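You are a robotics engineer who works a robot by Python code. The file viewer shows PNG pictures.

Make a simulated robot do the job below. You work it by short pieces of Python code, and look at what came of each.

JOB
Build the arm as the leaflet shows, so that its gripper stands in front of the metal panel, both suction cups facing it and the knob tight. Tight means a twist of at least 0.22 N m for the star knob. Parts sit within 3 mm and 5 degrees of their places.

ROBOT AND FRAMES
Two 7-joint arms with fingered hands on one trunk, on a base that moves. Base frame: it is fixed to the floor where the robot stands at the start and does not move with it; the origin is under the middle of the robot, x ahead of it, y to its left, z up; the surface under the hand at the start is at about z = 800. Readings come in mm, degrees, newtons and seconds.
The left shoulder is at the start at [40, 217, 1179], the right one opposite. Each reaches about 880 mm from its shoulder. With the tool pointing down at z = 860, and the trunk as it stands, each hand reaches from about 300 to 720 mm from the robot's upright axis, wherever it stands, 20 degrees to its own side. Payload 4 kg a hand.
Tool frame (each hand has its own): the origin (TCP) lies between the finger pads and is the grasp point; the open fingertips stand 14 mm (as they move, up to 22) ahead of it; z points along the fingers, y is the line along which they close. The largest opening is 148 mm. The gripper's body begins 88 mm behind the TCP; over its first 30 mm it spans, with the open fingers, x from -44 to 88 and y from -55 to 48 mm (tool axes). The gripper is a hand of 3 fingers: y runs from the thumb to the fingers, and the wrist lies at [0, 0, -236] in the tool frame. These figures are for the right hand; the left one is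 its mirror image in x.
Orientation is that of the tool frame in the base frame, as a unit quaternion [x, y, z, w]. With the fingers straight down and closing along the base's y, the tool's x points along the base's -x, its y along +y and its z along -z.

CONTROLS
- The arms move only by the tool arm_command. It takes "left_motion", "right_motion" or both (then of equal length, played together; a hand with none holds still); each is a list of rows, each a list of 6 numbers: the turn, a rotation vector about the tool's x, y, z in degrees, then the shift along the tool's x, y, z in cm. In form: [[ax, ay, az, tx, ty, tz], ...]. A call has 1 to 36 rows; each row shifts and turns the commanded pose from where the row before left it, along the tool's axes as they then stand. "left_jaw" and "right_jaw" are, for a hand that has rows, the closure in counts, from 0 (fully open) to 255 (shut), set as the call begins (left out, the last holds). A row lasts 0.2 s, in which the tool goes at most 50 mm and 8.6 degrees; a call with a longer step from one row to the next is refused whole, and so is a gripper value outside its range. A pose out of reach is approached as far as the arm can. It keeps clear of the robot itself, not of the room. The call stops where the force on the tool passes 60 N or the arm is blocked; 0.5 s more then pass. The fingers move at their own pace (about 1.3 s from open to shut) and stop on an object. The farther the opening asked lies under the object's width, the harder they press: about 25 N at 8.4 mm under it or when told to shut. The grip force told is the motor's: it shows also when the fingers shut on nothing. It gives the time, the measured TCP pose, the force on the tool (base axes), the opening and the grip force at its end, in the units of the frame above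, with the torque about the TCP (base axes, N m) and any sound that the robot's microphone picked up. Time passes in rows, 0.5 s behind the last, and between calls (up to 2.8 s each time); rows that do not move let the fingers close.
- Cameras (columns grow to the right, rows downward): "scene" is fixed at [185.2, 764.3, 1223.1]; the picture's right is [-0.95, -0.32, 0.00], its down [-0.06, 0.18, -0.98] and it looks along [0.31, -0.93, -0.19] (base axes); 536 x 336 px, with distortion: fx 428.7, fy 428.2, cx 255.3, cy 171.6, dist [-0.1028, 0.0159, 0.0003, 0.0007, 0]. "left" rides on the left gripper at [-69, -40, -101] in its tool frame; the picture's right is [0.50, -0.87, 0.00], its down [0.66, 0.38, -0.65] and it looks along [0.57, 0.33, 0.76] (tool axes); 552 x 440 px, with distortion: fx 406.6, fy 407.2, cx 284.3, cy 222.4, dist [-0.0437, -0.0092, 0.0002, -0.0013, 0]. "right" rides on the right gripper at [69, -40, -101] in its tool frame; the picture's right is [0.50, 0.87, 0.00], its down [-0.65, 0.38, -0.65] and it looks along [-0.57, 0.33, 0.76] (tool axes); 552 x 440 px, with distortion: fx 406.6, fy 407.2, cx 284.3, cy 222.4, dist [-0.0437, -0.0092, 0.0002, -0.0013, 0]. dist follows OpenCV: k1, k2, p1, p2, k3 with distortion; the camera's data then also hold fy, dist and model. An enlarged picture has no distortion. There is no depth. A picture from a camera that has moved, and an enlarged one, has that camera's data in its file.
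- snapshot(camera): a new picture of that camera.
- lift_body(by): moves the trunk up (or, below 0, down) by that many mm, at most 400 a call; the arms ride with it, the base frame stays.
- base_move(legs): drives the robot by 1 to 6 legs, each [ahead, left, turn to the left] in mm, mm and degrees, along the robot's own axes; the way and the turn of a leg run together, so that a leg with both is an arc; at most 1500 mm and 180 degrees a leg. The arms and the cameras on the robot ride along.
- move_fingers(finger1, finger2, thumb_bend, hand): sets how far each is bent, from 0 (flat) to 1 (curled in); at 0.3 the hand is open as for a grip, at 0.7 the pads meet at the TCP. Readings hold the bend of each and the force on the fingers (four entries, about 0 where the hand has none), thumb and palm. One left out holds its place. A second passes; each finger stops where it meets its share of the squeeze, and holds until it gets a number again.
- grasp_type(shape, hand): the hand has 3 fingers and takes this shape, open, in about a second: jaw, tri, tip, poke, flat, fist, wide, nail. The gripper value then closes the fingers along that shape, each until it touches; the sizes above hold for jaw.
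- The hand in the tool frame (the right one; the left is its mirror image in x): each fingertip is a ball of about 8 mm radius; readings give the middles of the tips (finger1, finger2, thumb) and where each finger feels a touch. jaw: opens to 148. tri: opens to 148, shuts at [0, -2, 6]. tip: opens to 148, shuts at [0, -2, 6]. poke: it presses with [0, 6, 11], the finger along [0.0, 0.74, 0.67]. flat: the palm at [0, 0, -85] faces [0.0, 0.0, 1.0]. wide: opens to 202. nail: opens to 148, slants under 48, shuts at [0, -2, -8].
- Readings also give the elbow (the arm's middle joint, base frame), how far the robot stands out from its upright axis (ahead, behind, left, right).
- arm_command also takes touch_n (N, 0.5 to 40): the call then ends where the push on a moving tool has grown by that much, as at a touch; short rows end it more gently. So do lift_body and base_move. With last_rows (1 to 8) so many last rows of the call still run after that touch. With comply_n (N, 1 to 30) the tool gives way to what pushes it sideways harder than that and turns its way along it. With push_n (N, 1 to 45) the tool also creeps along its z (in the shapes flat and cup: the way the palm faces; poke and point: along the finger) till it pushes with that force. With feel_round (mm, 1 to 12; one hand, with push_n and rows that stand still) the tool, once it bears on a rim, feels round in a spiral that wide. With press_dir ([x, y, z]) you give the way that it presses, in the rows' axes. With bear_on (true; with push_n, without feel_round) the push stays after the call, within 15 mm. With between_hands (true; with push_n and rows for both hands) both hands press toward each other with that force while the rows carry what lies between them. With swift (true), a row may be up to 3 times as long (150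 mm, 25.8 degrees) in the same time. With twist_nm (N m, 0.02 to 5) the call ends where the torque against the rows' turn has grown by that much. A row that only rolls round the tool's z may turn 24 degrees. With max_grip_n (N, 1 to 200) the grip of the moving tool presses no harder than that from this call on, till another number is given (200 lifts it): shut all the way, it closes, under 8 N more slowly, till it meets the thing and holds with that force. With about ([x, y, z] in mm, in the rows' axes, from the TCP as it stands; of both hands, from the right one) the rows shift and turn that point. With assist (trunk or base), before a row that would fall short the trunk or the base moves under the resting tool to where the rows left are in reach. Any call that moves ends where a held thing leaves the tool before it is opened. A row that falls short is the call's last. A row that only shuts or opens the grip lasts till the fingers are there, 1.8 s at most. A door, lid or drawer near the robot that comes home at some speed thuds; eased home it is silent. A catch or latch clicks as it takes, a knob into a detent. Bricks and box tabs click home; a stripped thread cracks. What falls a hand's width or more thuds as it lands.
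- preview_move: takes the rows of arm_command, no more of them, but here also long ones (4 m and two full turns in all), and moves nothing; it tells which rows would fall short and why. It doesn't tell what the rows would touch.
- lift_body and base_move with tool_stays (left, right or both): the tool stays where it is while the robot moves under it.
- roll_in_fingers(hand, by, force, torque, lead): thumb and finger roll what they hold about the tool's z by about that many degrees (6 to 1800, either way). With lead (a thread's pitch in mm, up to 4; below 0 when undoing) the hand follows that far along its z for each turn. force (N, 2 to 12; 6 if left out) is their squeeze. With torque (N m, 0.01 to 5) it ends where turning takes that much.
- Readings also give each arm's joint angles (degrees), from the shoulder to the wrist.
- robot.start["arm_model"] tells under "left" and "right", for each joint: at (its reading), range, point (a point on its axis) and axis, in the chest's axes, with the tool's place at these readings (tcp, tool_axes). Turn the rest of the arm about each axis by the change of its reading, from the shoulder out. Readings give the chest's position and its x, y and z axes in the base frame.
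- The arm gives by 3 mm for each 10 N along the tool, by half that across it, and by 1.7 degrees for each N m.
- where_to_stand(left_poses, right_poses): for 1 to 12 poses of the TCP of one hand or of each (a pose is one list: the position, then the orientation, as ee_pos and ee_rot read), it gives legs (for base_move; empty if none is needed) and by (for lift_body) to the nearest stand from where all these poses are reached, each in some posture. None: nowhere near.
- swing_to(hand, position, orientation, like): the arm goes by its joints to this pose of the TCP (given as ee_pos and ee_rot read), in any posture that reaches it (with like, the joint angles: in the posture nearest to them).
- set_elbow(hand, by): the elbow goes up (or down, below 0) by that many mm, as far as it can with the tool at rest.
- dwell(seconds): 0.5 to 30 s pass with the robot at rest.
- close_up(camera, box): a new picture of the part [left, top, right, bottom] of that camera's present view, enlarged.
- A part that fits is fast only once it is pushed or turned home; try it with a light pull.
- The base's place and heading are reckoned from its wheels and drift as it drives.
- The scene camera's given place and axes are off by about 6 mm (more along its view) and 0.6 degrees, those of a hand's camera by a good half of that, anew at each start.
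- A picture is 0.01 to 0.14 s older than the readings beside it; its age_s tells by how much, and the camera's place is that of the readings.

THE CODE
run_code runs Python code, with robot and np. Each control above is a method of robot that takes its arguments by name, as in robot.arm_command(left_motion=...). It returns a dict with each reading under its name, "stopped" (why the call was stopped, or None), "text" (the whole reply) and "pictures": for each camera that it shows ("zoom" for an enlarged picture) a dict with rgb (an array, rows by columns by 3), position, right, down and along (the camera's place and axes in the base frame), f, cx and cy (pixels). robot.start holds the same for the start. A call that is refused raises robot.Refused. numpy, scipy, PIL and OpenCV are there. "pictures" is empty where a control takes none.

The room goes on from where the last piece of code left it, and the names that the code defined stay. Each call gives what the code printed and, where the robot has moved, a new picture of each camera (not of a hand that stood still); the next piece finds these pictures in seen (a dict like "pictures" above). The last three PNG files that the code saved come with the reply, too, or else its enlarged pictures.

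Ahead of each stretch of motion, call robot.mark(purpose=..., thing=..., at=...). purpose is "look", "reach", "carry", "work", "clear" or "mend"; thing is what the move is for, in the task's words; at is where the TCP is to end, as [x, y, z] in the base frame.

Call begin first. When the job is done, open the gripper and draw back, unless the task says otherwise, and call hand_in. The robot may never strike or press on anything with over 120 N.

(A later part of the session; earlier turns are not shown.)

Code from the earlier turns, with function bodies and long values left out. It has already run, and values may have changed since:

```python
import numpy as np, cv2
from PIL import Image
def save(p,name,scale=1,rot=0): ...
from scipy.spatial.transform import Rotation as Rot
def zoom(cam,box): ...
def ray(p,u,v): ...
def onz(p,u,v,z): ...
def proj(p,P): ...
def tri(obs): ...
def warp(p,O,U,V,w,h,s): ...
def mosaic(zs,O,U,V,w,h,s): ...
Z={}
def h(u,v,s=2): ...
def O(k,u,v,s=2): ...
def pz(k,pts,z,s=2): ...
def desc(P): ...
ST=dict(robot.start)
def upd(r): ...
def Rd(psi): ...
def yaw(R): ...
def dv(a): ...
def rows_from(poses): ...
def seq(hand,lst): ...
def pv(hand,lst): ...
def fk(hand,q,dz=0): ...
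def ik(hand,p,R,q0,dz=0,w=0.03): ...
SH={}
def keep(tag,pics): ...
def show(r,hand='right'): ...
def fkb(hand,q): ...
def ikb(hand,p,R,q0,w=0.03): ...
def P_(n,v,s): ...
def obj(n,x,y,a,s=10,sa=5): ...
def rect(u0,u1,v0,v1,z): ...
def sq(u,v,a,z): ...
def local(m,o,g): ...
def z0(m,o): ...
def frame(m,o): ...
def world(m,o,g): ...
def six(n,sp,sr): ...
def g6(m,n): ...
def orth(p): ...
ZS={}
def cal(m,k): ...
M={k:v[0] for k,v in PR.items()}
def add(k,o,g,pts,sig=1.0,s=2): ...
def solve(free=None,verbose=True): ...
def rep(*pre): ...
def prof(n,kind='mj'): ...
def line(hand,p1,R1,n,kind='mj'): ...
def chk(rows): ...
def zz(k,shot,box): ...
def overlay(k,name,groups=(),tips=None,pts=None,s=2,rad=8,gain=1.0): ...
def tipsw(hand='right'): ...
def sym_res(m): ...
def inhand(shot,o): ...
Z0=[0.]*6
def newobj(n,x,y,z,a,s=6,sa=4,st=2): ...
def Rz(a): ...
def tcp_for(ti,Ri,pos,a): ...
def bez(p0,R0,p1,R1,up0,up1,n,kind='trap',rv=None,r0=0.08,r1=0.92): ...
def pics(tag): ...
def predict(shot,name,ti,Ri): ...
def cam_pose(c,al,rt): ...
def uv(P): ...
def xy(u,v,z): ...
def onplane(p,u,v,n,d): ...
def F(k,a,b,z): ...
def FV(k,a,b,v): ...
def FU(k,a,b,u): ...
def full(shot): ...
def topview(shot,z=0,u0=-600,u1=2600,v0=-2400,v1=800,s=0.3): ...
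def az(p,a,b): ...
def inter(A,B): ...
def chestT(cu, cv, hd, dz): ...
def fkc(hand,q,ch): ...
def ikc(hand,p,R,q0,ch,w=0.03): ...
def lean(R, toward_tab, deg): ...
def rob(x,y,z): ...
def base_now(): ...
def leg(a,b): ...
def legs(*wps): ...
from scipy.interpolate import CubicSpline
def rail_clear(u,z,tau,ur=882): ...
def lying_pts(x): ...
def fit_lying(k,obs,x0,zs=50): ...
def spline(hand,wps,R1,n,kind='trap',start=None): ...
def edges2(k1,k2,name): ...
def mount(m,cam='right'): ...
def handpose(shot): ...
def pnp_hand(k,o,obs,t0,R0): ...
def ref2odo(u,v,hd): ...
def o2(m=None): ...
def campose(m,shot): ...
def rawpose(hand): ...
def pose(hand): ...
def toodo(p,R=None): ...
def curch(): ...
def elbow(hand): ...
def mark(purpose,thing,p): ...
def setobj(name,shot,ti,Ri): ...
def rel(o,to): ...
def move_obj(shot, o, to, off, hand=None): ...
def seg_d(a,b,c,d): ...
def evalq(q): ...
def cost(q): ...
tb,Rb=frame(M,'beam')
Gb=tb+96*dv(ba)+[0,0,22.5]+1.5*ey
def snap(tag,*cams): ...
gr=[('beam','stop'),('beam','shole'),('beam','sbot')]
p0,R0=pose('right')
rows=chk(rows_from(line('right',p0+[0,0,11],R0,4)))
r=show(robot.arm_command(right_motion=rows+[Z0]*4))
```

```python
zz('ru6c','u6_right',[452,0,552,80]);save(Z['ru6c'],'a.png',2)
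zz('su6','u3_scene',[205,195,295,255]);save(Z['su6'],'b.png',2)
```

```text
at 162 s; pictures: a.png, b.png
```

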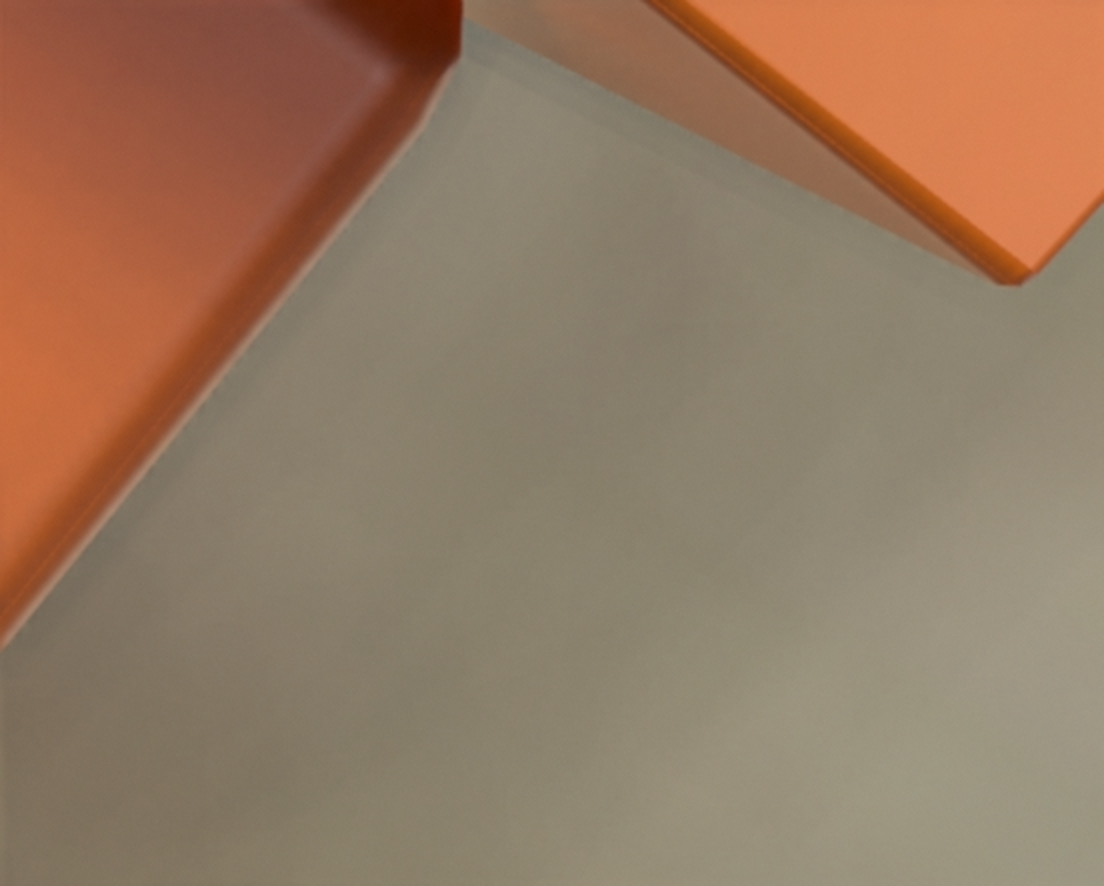

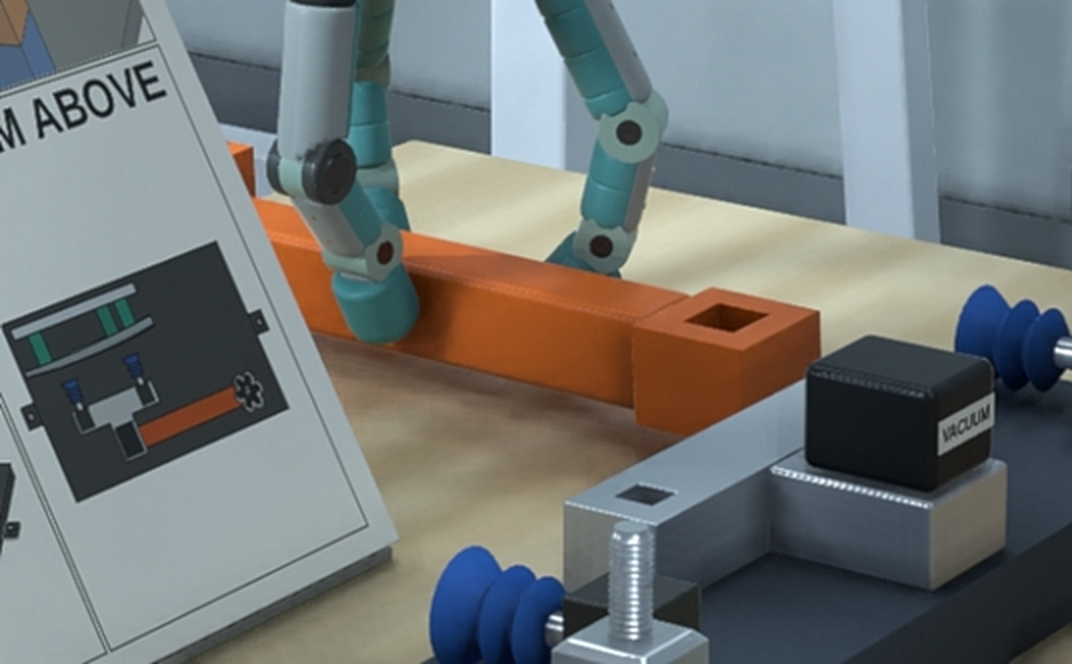

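```python
newobj('beam.1',M['beam_x']-1,M['beam_y']-3,M['zt']+10,M['beam_a'],st=4)
add('ru6b','beam.1','stop',[(314,429,0),(801,594,3),(613,816,2),(164,678,1)]);add('ru6b','beam.1','sbot',[(420,119,0)]);add('ru6b','beam.1','shole',[(400,545,0),(627,619,3),(546,720,2),(330,654,1)])
add('ru6c','beam.1','ttop',[(1020,284,2)],3)
add('su6','beam.1','stop',[(634,321,0),(713,287,3),(820,311,2),(743,350,1)]);add('su6','beam.1','sbot',[(635,425,0)]);add('su6','beam.1','ttop',[(252,147,2)],1.5)
solve(free=lambda n:n.startswith(('beam.1','u6_')));rep('beam.1','u6')
ti,Ri=inhand('u6_right','beam.1');ZP=M['zt']+M['h_plate']
Hp,HR=tcp_for(ti,Ri,[M['post_x'],M['post_y'],ZP+118+9],M['post_a']+90);print(uv(Hp),yaw(HR),uv(HR.apply([0,0,1000])))
st=handpose('u6_right');p0=st[0]
W=np.array([p0,p0+xy(-8,-3,45),xy(630,-225,950),xy(510,-130,990),xy(435,30,998),xy(406,175,988),Hp])
def wpath(W,R0,R1,n,r0,r1,kind='trap',rv=None):
    W=np.array(W,float);s=np.r_[0,np.cumsum(np.linalg.norm(np.diff(W,axis=0),axis=1))];s/=s[-1];fp=CubicSpline(s,W,bc_type='natural')
    if rv is None: rv=(R1*R0.inv()).as_rotvec()
    sm=lambda x:(lambda t:t*t*(3-2*t))(np.clip((x-r0)/(r1-r0),0,1))
    return [(W[0],R0)]+[(fp(x),Rot.from_rotvec(rv*sm(x))*R0) for x in prof(n,kind)]
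path=wpath(W,st[1],HR,30,0.05,0.8);rows=chk(rows_from(path))
for p,R in path[::2]:
    print(uv(p),'tall',uv(p+R.apply(ti)),'small',uv(p+R.apply(ti+Ri.apply([218,0,0]))))
print(robot.preview_move(right_motion=rows)['text'])
```

```text
rms px 0.62 n 352
  bad ('r2_cup', 'cupA', 'top', 1) [612.5 628.5] [3.  1.5]
  bad ('r2_cup', 'cupA', 'bot', 1) [555.5 422.5] [-3.  -0.8]
beam.1_x=710.55(0.33) beam.1_y=-444.91(0.59) beam.1_z=808.77(0.59) beam.1_a=160.60(0.13) beam.1_rx=2.72(0.20) beam.1_ry=-0.98(0.17) u6_right_p0=-0.08(0.48) u6_right_r0=0.02(0.07) u6_right_p1=0.02(0.31) u6_right_r1=0.01(0.08) u6_right_p2=0.31(0.24) u6_right_r2=-0.01(0.08)
[405.7 228.6 965.8] 163.62934441517115 [  46.7  -10.7 -998.9]
rows 30 max turn 7.4 max step 30.6
[ 708.3 -225.   833.3] tall [ 804.7 -235.2  808.8] small [ 587.2 -221.3  812.5]
[ 707.5 -225.6  842.3] tall [ 803.8 -235.8  817.8] small [ 586.3 -221.8  821.5]
[ 703.3 -227.3  868.7] tall [ 799.6 -237.5  844.2] small [ 582.1 -223.6  847.9]
[ 682.8 -230.1  907.5] tall [ 778.9 -243.5  883.1] small [ 561.9 -222.2  886.6]
[ 637.1 -226.7  945.7] tall [ 730.8 -252.   921.7] small [ 518.2 -203.9  924.4]
[ 587.5 -205.6  970.4] tall [ 674.6 -248.5  946.9] small [ 475.5 -159.9  948.4]
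[ 542.4 -168.3  984. ] tall [ 617.  -230.7  961. ] small [444.6 -97.3 961.3]
[ 504.1 -121.8  990.9] tall [ 560.7 -201.   968.1] small [427.8 -28.2 967.7]
[474.2 -71.1 994.5] tall [ 510.  -161.6  971.8] small [423.1  38.3 971.2]
[450.9 -17.3 996.5] tall [ 467.3 -113.2  973.7] small [423.9 100.4 973.3]
[432.3  39.1 998.3] tall [434.6 -58.2 975.4] small [422.7 159.5 975.3]
[417.2  97.1 999.2] tall [414.2  -0.1 976.2] small [414.4 217.9 976.2]
[407.8 153.9 993.4] tall [404.8  56.6 970.4] small [404.9 274.6 970.4]
[405.4 195.9 980.4] tall [402.4  98.6 957.5] small [402.5 316.6 957.5]
[405.5 220.4 969.6] tall [402.5 123.2 946.6] small [402.7 341.2 946.6]
[405.7 228.6 965.8] tall [402.7 131.3 942.8] small [402.9 349.3 942.8]
every row is in reach
right fingertips at the last pose, as now bent (base frame): [[508.0, 74.0, 958.0], [530.0, 132.0, 957.0], [551.0, 91.0, 958.0]]
at 162 s; pictures: scene
```

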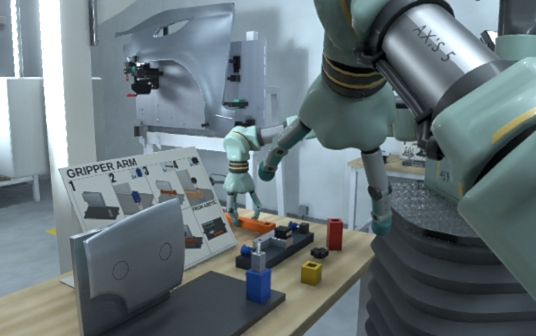

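```python
r=show(robot.arm_command(right_motion=rows));print(uv(pose('right')[0]),uv(Hp))
if r['stopped'] is None:
    snap('u7','right');setobj('beam.2','u7_right',ti,Ri)
    gr=[('beam.2',g) for g in ('ttop','tbot','stop','sbot','shole','thole')]+[('post','top'),('post','stud'),('blue.7','top')]
    zz('su7','u3_scene',[215,205,305,275]);overlay('su7','a.png',gr)
    zz('lu7','u3_left',[165,50,290,150]);overlay('lu7','b.png',gr)
    zz('lu7b','u3_left',[270,170,395,270]);overlay('lu7b','c.png',gr)
```

```text
stopped None | t 169.5 | pos [453.7 109.4 964.1] yaw 163.45 zaxis [  46.9  -26.4 -998.6] F [-0.3, 0.6, -3.2] T [0.01, -0.02, 0.02]
  gap 31.3 grip 17.8 ff [8.7, 9.3, 0.1, 0.0, 18.0, 0.0] tips [[30.5, 20.0, 5.8], [-31.6, 20.5, 6.1], [-0.1, -12.8, 7.9]] q [88.6, 21.3, -82.6, 103.0, -134.7, 122.6, 74.0]
   right_touch : [[31.0, 14.9, 6.9], [-31.5, 15.2, 5.7], [0.1, -9.2, 7.5]]
   right joints allow a turn about the tool's z of : [120.0, -260.0]
[407.  228.5 964.1] [405.7 228.6 965.8]
at 169 s; pictures: scene, right, a.png, b.png, c.png
```

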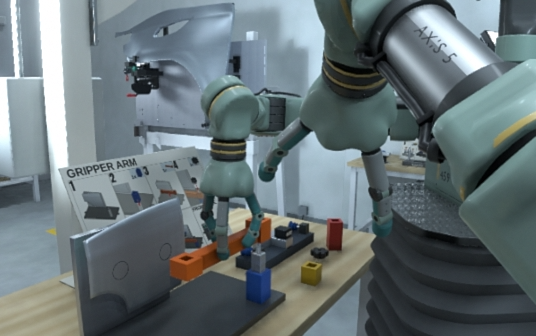

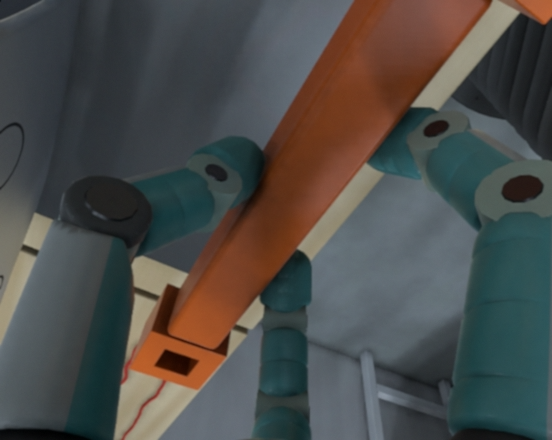

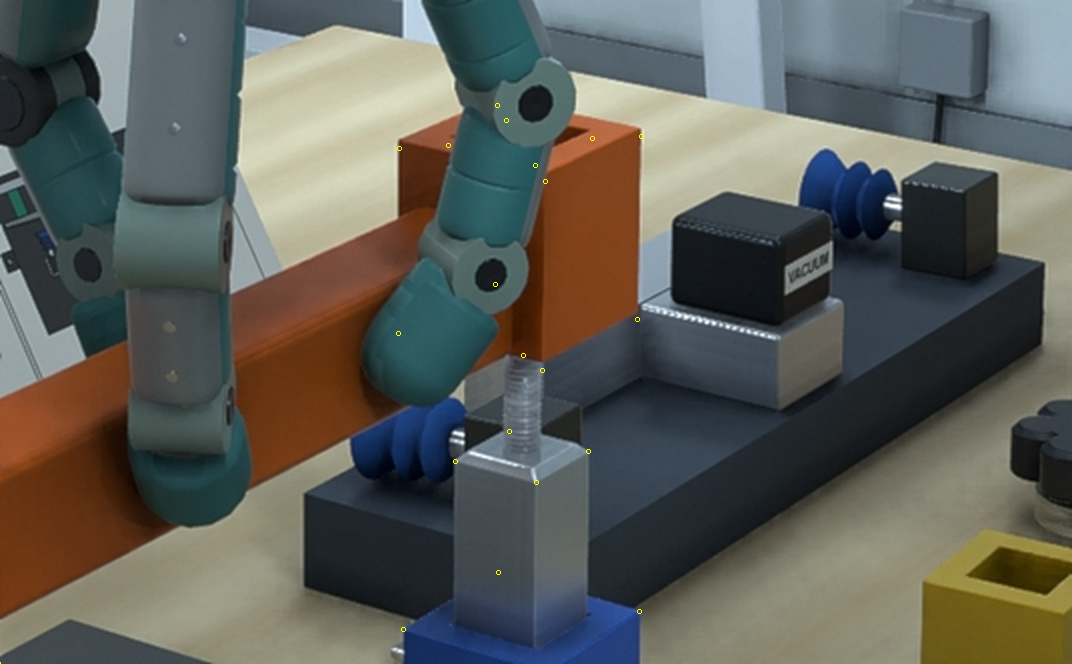

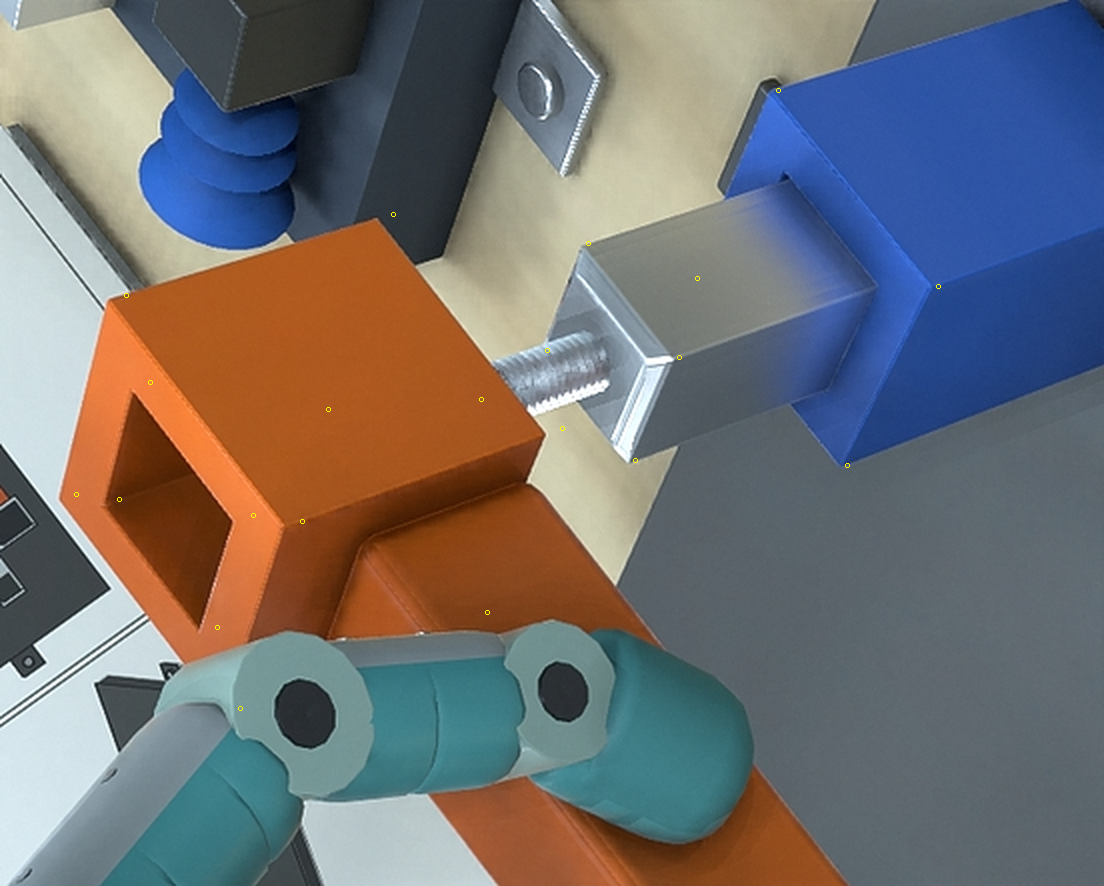

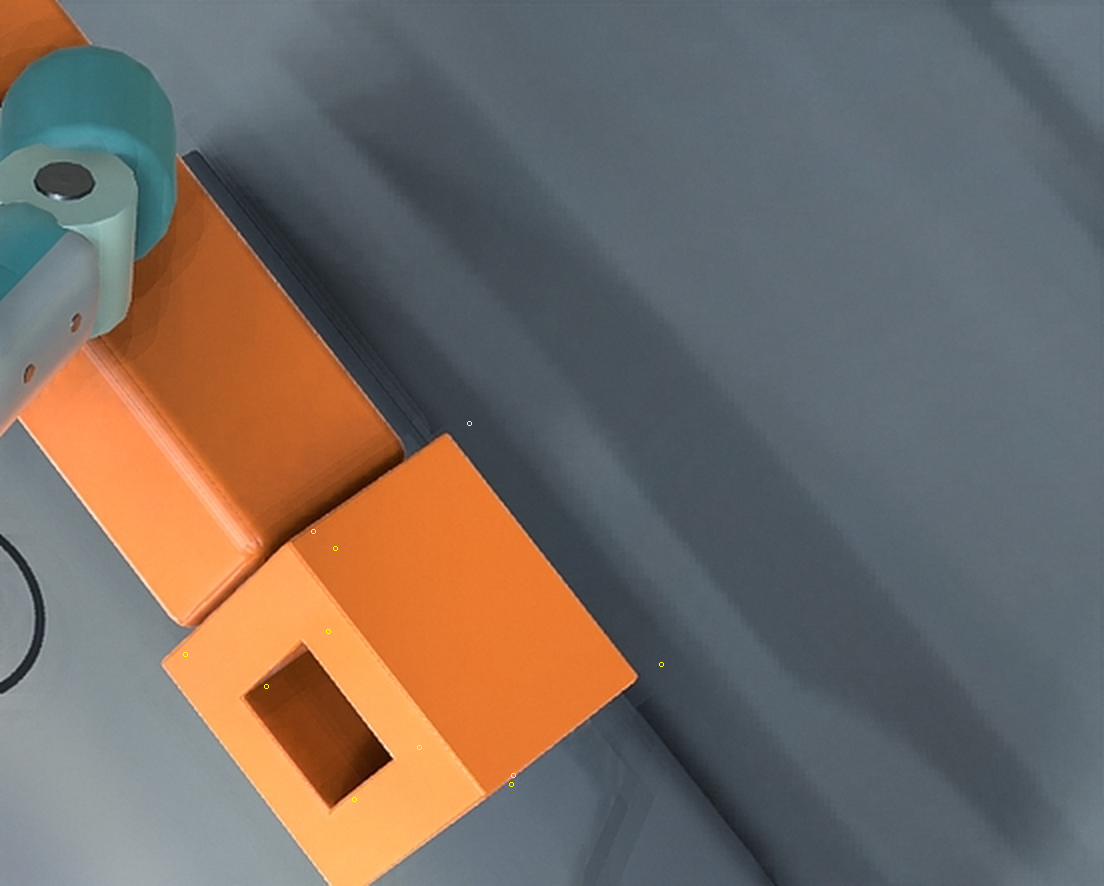

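```python
snap('u7','left');ZS['lu7']=ZS['lu7b']='u7_left';six('u7_left',1,.1)
add('lu7','post','top',[(581,247),(673,358),(630,463)]);add('lu7','blue.7','top',[(772,92),(932,288),(842,467)])
add('lu7','beam.2','ttop',[(108,299),(284,527),(60,496)]);add('lu7','beam.2','tbot',[(377,218),(546,435)]);add('lu7','beam.2','thole',[(132,389),(234,521),(200,630),(103,505)])
add('lu7b','beam.2','stop',[(290,542),(486,795),(161,663)]);add('lu7b','beam.2','sbot',[(447,432),(638,678)]);add('lu7b','beam.2','shole',[(303,641),(395,760),(331,811),(241,696)])
add('su7','beam.2','ttop',[(399,140),(641,128)]);add('su7','beam.2','tbot',[(543,361)]);add('su7','blue.7','top',[(403,629),(640,610)])
zz('su7b','u3_scene',[155,235,225,290]);overlay('su7b','a.png',gr)
solve(free=lambda n:n.startswith(('beam.2','u7_','blue.7')));rep('u7');rel('beam.2','post');print(M['beam.2_a']-M['post_a'],M['beam.2_rx'],M['beam.2_ry'])
overlay('su7b','a.png',gr)
```

```text
rms px 0.61 n 381
  bad ('r2_cup', 'cupA', 'top', 1) [612.5 628.5] [3.  1.5]
  bad ('r2_cup', 'cupA', 'bot', 1) [555.5 422.5] [-3.  -0.8]
u7_left_p0=0.48(0.65) u7_left_r0=0.02(0.07) u7_left_p1=-0.12(0.65) u7_left_r1=0.04(0.08) u7_left_p2=0.06(0.51) u7_left_r2=0.02(0.09)
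beam.2 in post [  1.3  -0.2 125.6] rot [-0.02, -0.31, 89.76]
89.76244036677856 -0.21348747151034106 -0.18762965722296368
at 169 s; pictures: a.png
```

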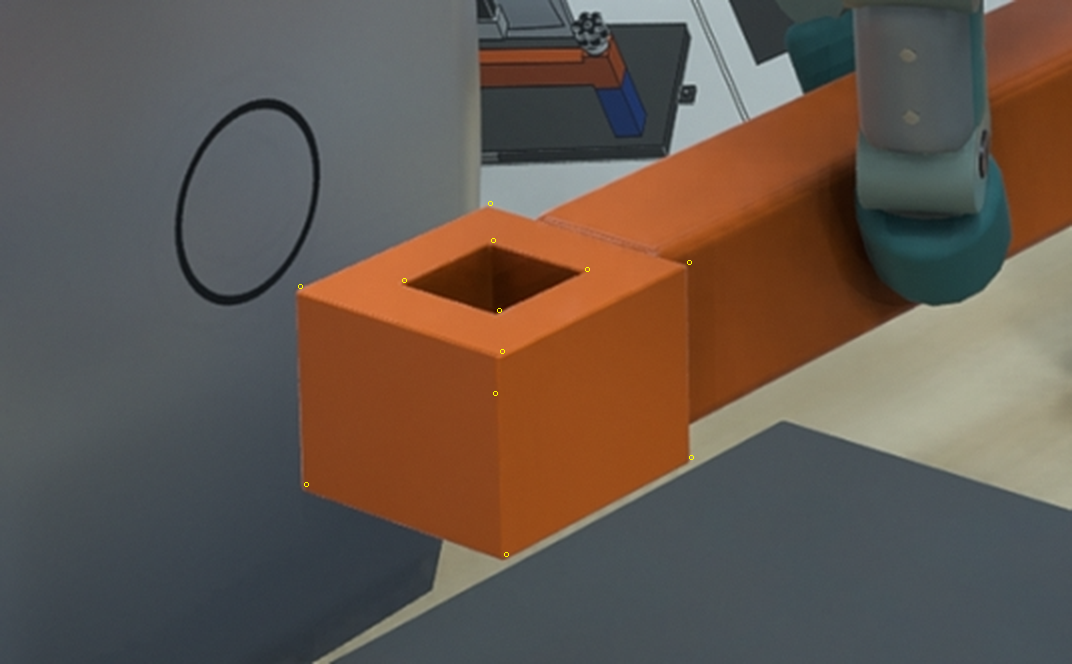

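```python
add('su7b','beam.2','stop',[(297,291),(488,206),(688,266),(498,357)]);add('su7b','beam.2','sbot',[(302,490),(503,560),(690,461)])
solve(free=lambda n:n.startswith(('beam.2','u7_','blue.7')),verbose=False);rel('beam.2','post');print(M['beam.2_a']-M['post_a'],M['beam.2_rx'],M['beam.2_ry'])
def move_obj(shot,o,to,off,dyaw=0):
    p,R=handpose(shot);t,Ro_=frame(M,o);t2,R2=frame(M,to);D=Rot.from_matrix(R2@Rz(dyaw).as_matrix()@Ro_.T)
    return t2+R2@np.array(off,float)+D.apply(p-t),D*R
def insert_path(st,pts,R1,n,nrot=3):
    path=spline('right',pts,R1,n,start=st);rv=(R1*st[1].inv()).as_rotvec()
    return [(p,Rot.from_rotvec(rv*min(1,i/nrot))*st[1]) for i,(p,_) in enumerate(path)]
st=handpose('u7_right')
A1,R1=move_obj('u7_right','beam.2','post',[0,0,114],90);A2,_=move_obj('u7_right','beam.2','post',[0,0,57.5],90)
rows=chk(rows_from(insert_path(st,[A1,A1-[0,0,10],A2],R1,15)))
r=show(robot.arm_command(right_motion=rows,touch_n=5));print(uv(pose('right')[0]),uv(A2))
```

```text
beam.2 in post [  1.2  -0.2 125.7] rot [-0.18, -0.17, 89.61]
89.60591846467652 -0.22533041207949872 0.00482836294606336
rows 15 max turn 0.2 max step 5.8
stopped None | t 173.1 | pos [452.8 110.1 897.6] yaw 164.02 zaxis [  47.   -26.2 -998.6] F [-0.1, -0.6, 1.4] T [-0.09, 0.06, -0.02]
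  gap 31.2 grip 18.8 ff [9.6, 9.1, 0.0, 0.0, 18.9, 0.0] tips [[30.5, 20.0, 5.8], [-31.6, 20.5, 6.1], [0.9, -14.2, 8.4]] q [81.5, 21.1, -85.4, 102.8, -139.1, 117.0, 76.3]
   right_touch : [[30.3, 15.6, 6.5], [-30.4, 14.7, 6.3], [0.4, -8.2, 7.2]]
   right joints allow a turn about the tool's z of : [110.0, -260.0]
[405.9 228.9 897.6] [405.3 228.7 894.5]
at 173 s; pictures: scene, right
```

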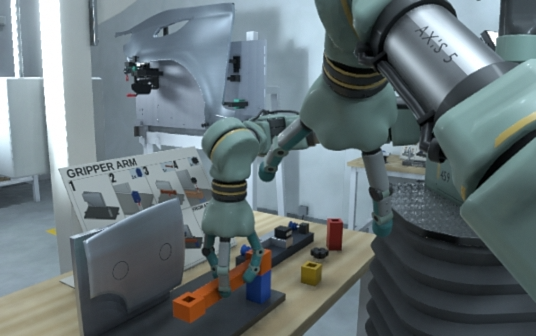

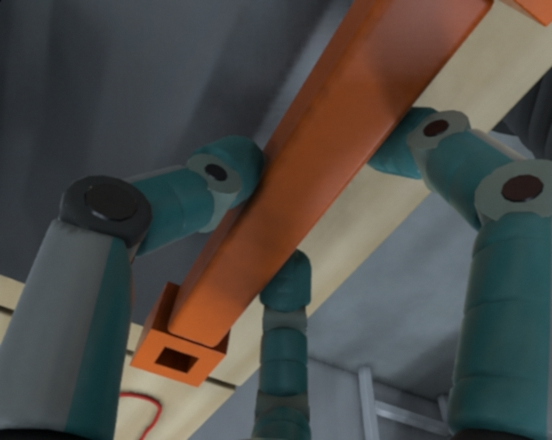

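```python
snap('u8','scene','left','right')
for c in ('scene','left','right'):
    a=SH['u8_'+c]['p']['rgb'];im=Image.fromarray(np.asarray(a).astype(np.uint8));im.resize((im.width*2,im.height*2),Image.LANCZOS).save(c+'.png')
print([k for k in Z.keys()][-20:])
print({k:round(v,2) for k,v in M.items() if k.startswith(('beam','post','cross','cup','knob','tray'))})
```

```text
['ru0b', 'ru0c', 'lu2a', 'lu2b', 'lu2c', 'su2', 'lu2d', 'lu3a', 'lu3b', 'ru1', 'ru4', 'ru5', 'ru6', 'ru6b', 'ru6c', 'su6', 'su7', 'lu7', 'lu7b', 'su7b']
{'beam_x': np.float64(713.39), 'beam_y': np.float64(-440.85), 'beam_a': np.float64(160.06), 'post_x': np.float64(423.22), 'post_y': np.float64(17.02), 'post_a': np.float64(-15.81), 'tray_x': np.float64(459.76), 'tray_y': np.float64(-264.05), 'tray_a': np.float64(-15.74), 'cross_x': np.float64(444.33), 'cross_y': np.float64(-259.72), 'cross_a': np.float64(-15.77), 'cupA_x': np.float64(412.72), 'cupA_y': np.float64(-370.11), 'cupA_a': np.float64(-16.89), 'cupB_x': np.float64(475.65), 'cupB_y': np.float64(-148.94), 'cupB_a': np.float64(-15.53), 'knob_x': np.float64(348.17), 'knob_y': np.float64(-256.83), 'knob_a': np.float64(0.0), 'beam.1_x': np.float64(710.55), 'beam.1_y': np.float64(-444.91), 'beam.1_z': np.float64(808.77), 'beam.1_a': np.float64(160.6), 'beam.1_rx': np.float64(2.72), 'beam.1_ry': np.float64(-0.98), 'beam.2_x': np.float64(424.38), 'beam.2_y': np.float64(16.51), 'beam.2_z': np.float64(941.46), 'beam.2_a': np.float64(73.8), 'beam.2_rx': np.float64(-0.23), 'beam.2_ry': np.float64(0.0)}
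at 173 s; pictures: scene.png, left.png, right.png
```

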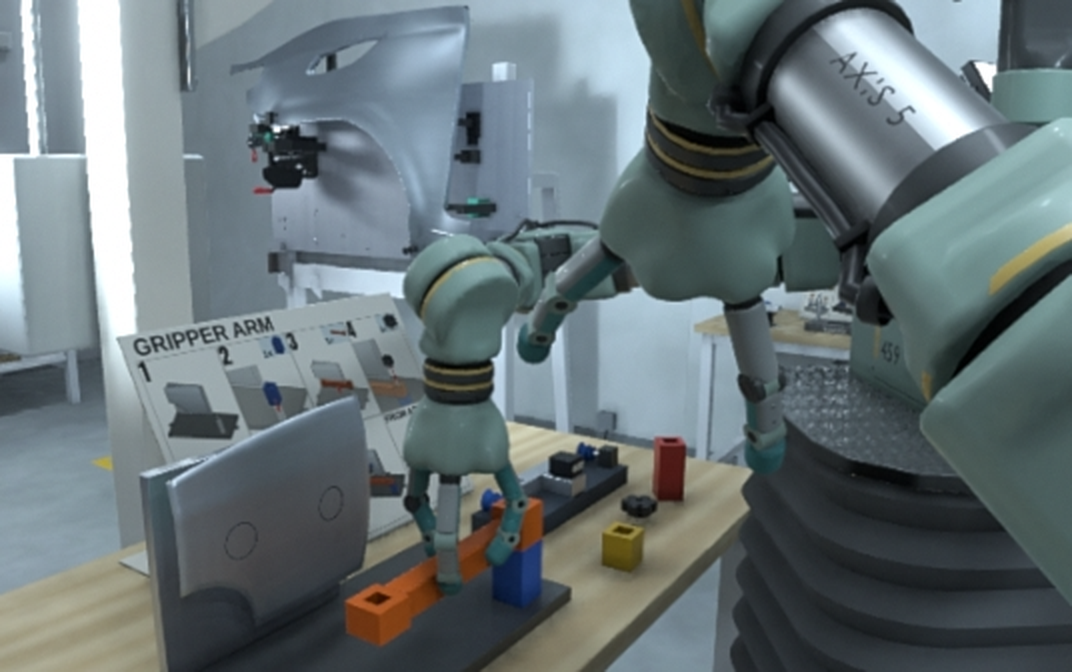

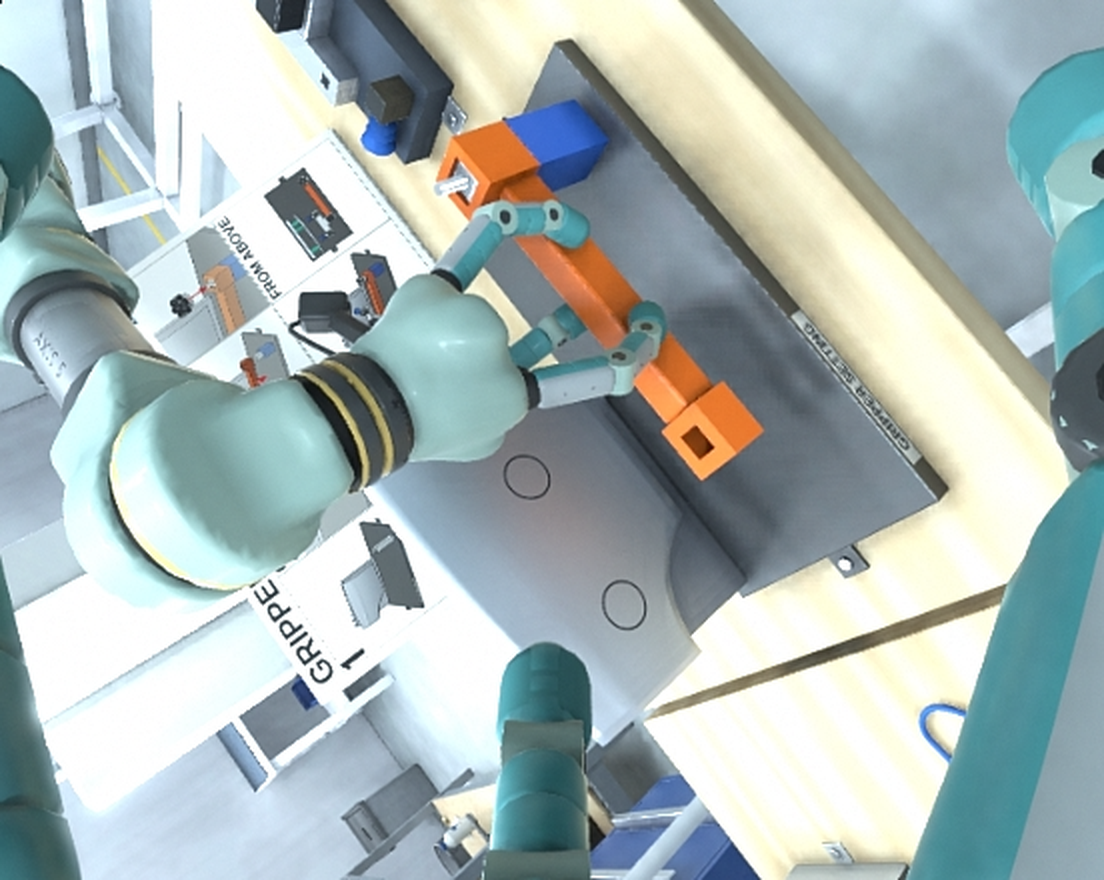

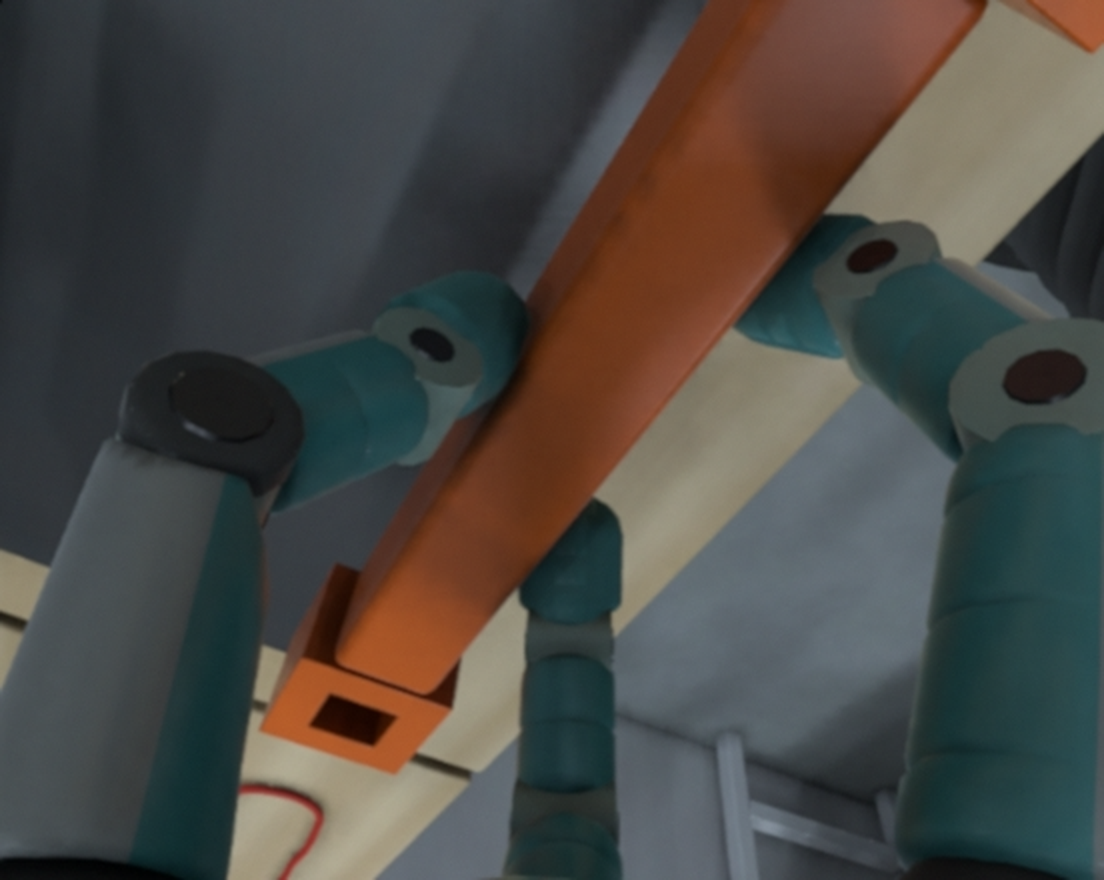

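```python
newobj('beam.3',423.2,17.0,M['zt']+M['h_plate']+M['h_blue'],74.2,s=2,sa=2,st=2)
zz('su8','u8_scene',[225,235,315,310]);overlay('su8','a.png',[('beam.3','ttop'),('beam.3','tbot'),('blue.7','bot'),('post','stud')],gain=1.3)
zz('lu8','u8_left',[205,35,315,115]);overlay('lu8','b.png',[('beam.3','ttop'),('beam.3','tbot'),('blue.7','bot'),('post','stud')])
zz('su8k','u8_scene',[295,230,345,275]);overlay('su8k','c.png',[('knob','c')],gain=1.6)
print({k:round(float(v),2) for k,v in M.items() if k.startswith(('h_','as','hs','L','bar','box','st_','cb','hh','hv','ap','zt'))})
```

```text
{'zt': 800.24, 'as': 17.76, 'hs': 10.54, 'h_blue': 59.5, 'h_yel': 39.42, 'L': 199.99, 'h_tall': 39.54, 'h_small': 27.52, 'hsm': 8.35, 'ap': 9.93, 'h_plate': 15.57, 'h_post': 95.97, 'h_stud': 118.01, 'h_tray': 25.8, 'bar_u': 12.76, 'bar_v': 64.88, 'h_bar': 21.61, 'bar_c': 39.33, 'hv': 49.91, 'hh': 5.41, 'box_u': 17.06, 'box_v': 14.0, 'box_c': 1.59, 'h_box': 47.02, 'st_v': 17.51, 'st_u0': -18.04, 'cb_u': 10.66, 'cb_v': 10.49, 'h_cb': 27.35, 'h_knob': 25.51}
at 173 s; pictures: a.png, b.png, c.png
```

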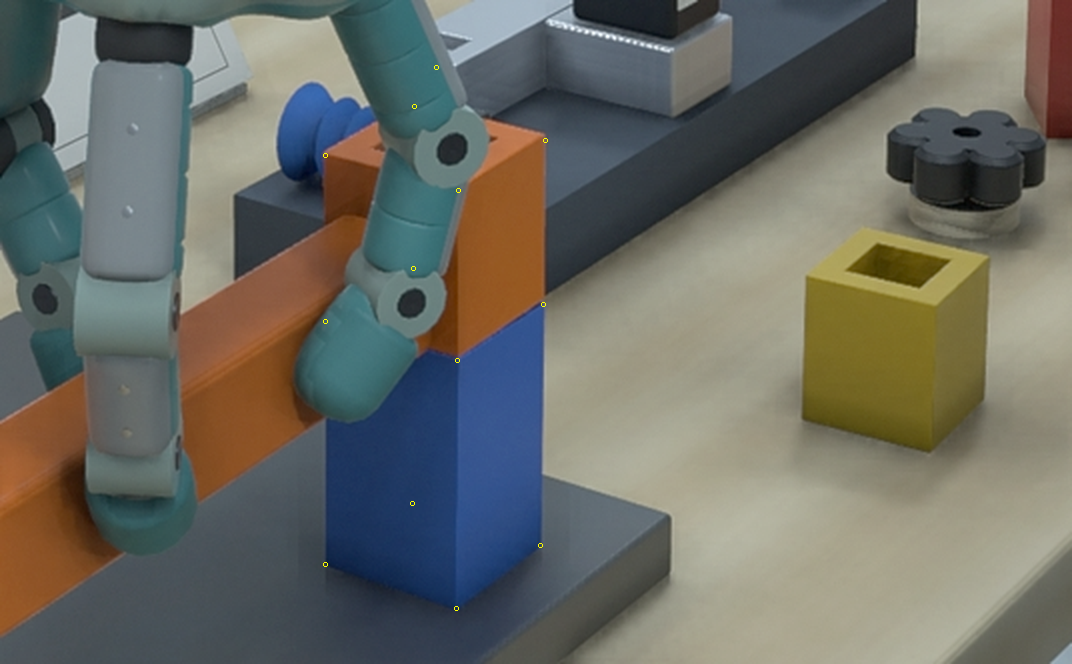

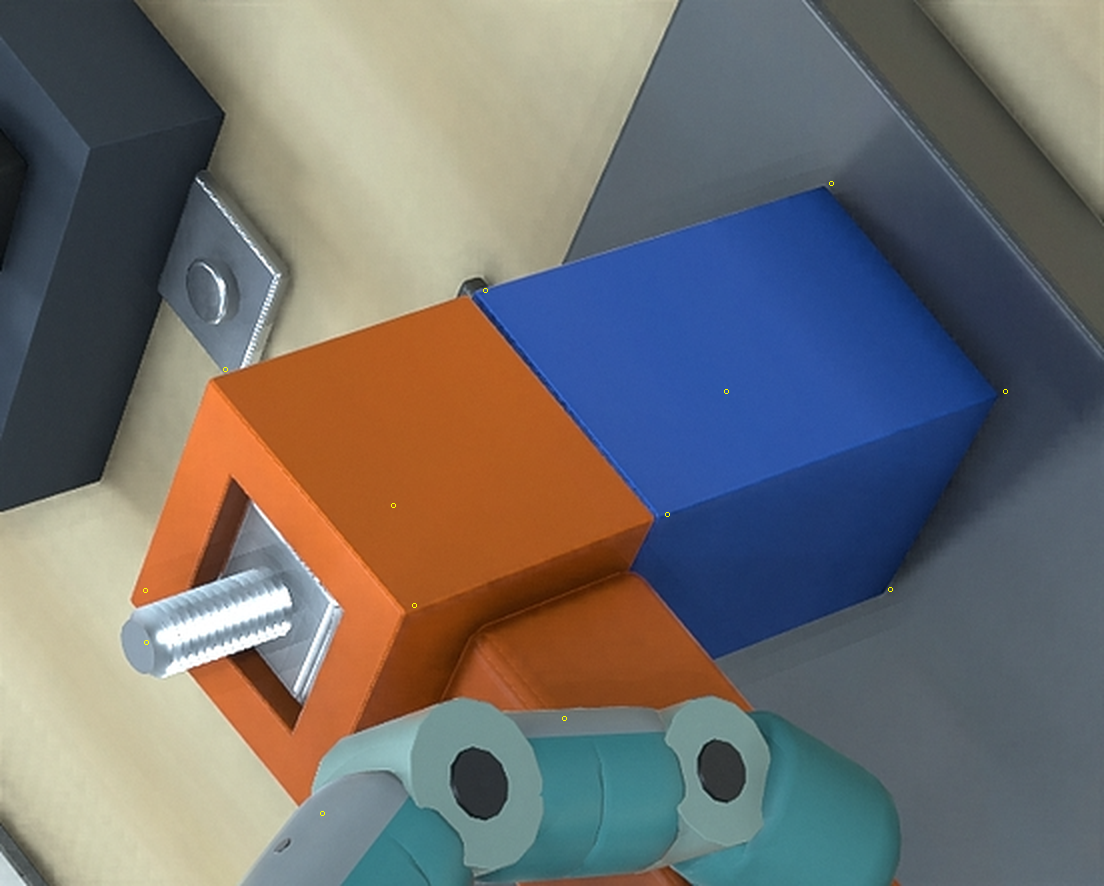

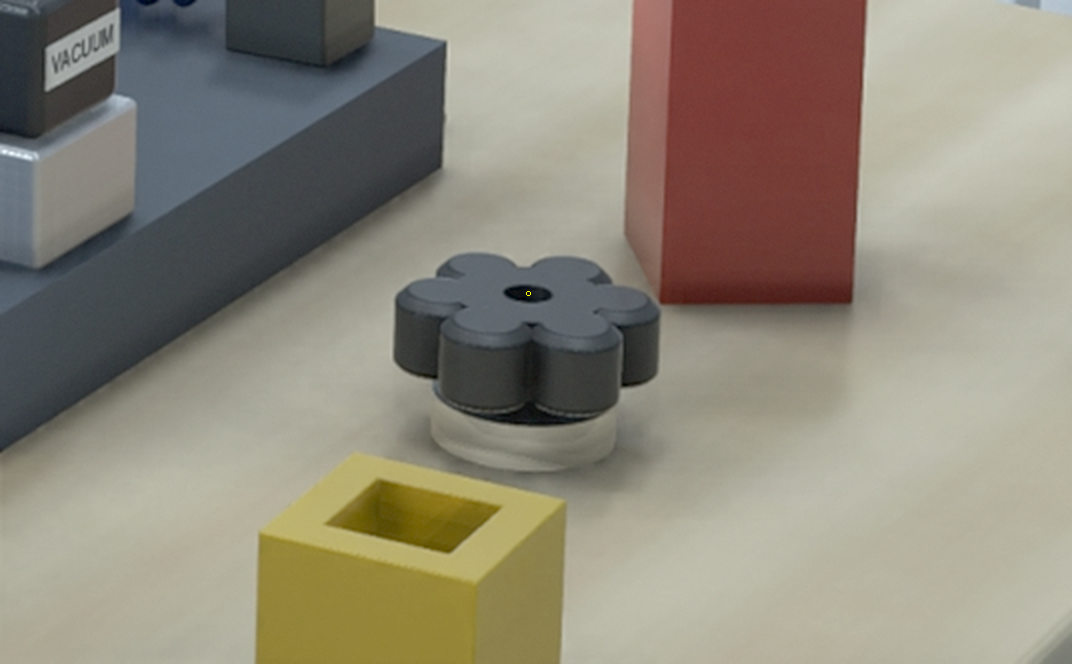

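```python
p=cal(M,'su8k');zk=M['zt']+M['h_knob']
c=onz(p,*h(528,293),zk);print(c)
for q in [(432,293),(478,265),(570,268),(626,301),(576,329),(484,325)]:
    d=onz(p,*h(*q),zk)-c;print(np.hypot(*d[:2]).round(1),np.degrees(np.arctan2(d[1],d[0])).round(1))
def knob_pts(c,a0,rc=15,rl=7,zs=(-1.5,-13.5),rcol=15,zc=(-16,-25.5)):
    P=[]
    for z in zs:
        for k in range(6):
            a=np.radians(a0+60*k);cc=c+[rc*np.cos(a),rc*np.sin(a),z]
            for t in np.linspace(-1.9,1.9,11): P.append(cc+[rl*np.cos(a+t),rl*np.sin(a+t),0])
    for z in zc:
        for t in np.linspace(0,2*np.pi,30): P.append(c+[rcol*np.cos(t),rcol*np.sin(t),z])
    return np.array(P)
zz('su8k2','u8_scene',[304,241,336,266])
overlay('su8k2','c.png',pts=knob_pts(c,5),gain=1.8)
print(ST['right_joint angles'],pose('right')[0],ST['right_fingertips'])
print([k for k in ST if 'right' in k])
```

```text
[ 348.3 -257.2  825.8]
16.8 19.1
14.8 -44.0
15.0 -109.3
16.9 -173.6
17.5 127.7
17.8 74.9
[81.5, 21.1, -85.4, 102.8, -139.1, 117.0, 76.3] [452.8 110.1 897.6] [[30.5, 20.0, 5.8], [-31.6, 20.5, 6.1], [0.9, -14.2, 8.4]]
['right_ee_pos', 'right_ee_rot', 'right_force', 'right_ft_torque', 'right_finger_gap', 'right_finger_force', 'right_shape', 'right_bend', 'right_finger forces', 'right_fingertips', 'right_joint angles', 'right_elbow', "right joints allow a turn about the tool's z of", 'right_mean force', 'right_touch', 'stopped in row 7 (right hand)']
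at 173 s; pictures: c.png
```

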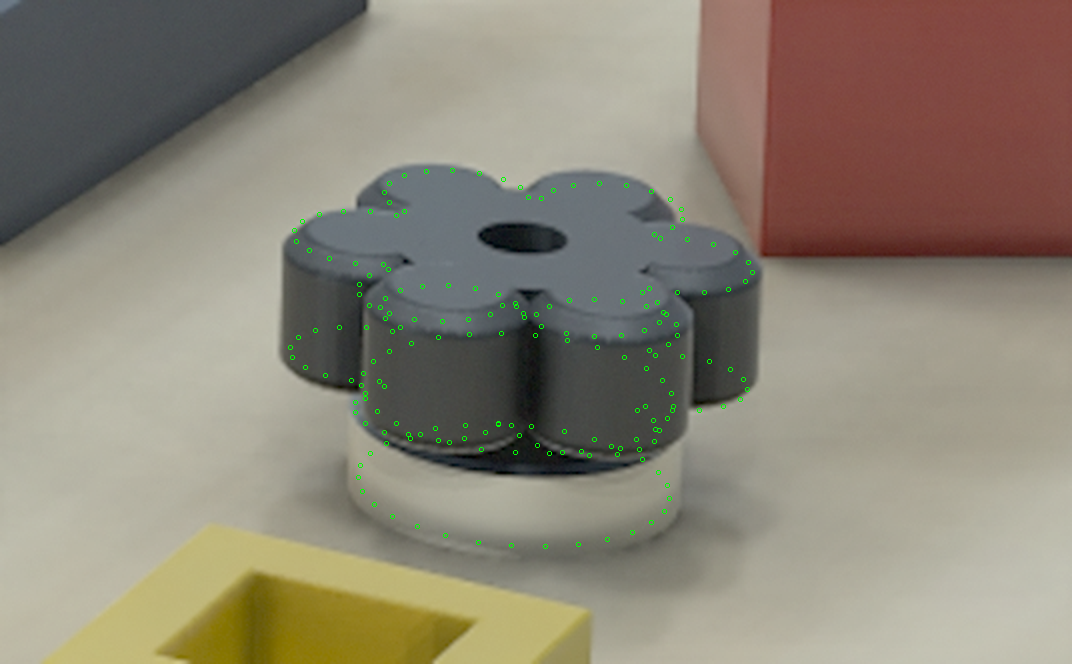

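```python
p=cal(M,'su8k2');c=onz(p,*h(522,237),zk);print(c)
def knob_pts(c,a0,rc=15.3,rl=7.6,zs=(-2,-14),rcol=16,zc=(-18,-25.5)):
    P=[]
    for z in zs:
        for k in range(6):
            a=np.radians(a0+60*k);cc=c+[rc*np.cos(a),rc*np.sin(a),z]
            for t in np.linspace(-2.05,2.05,11): P.append(cc+[rl*np.cos(a+t),rl*np.sin(a+t),0])
    for z in zc:
        for t in np.linspace(0,2*np.pi,30): P.append(c+[rcol*np.cos(t),rcol*np.sin(t),z])
    return np.array(P)
overlay('su8k2','c.png',pts=knob_pts(c,12),gain=1.8)
# red spacer
zz('su8r','u8_scene',[315,210,360,256]);overlay('su8r','b.png',gain=1.3)
```

```text
[ 348.3 -257.1  825.8]
at 173 s; pictures: c.png, b.png
```

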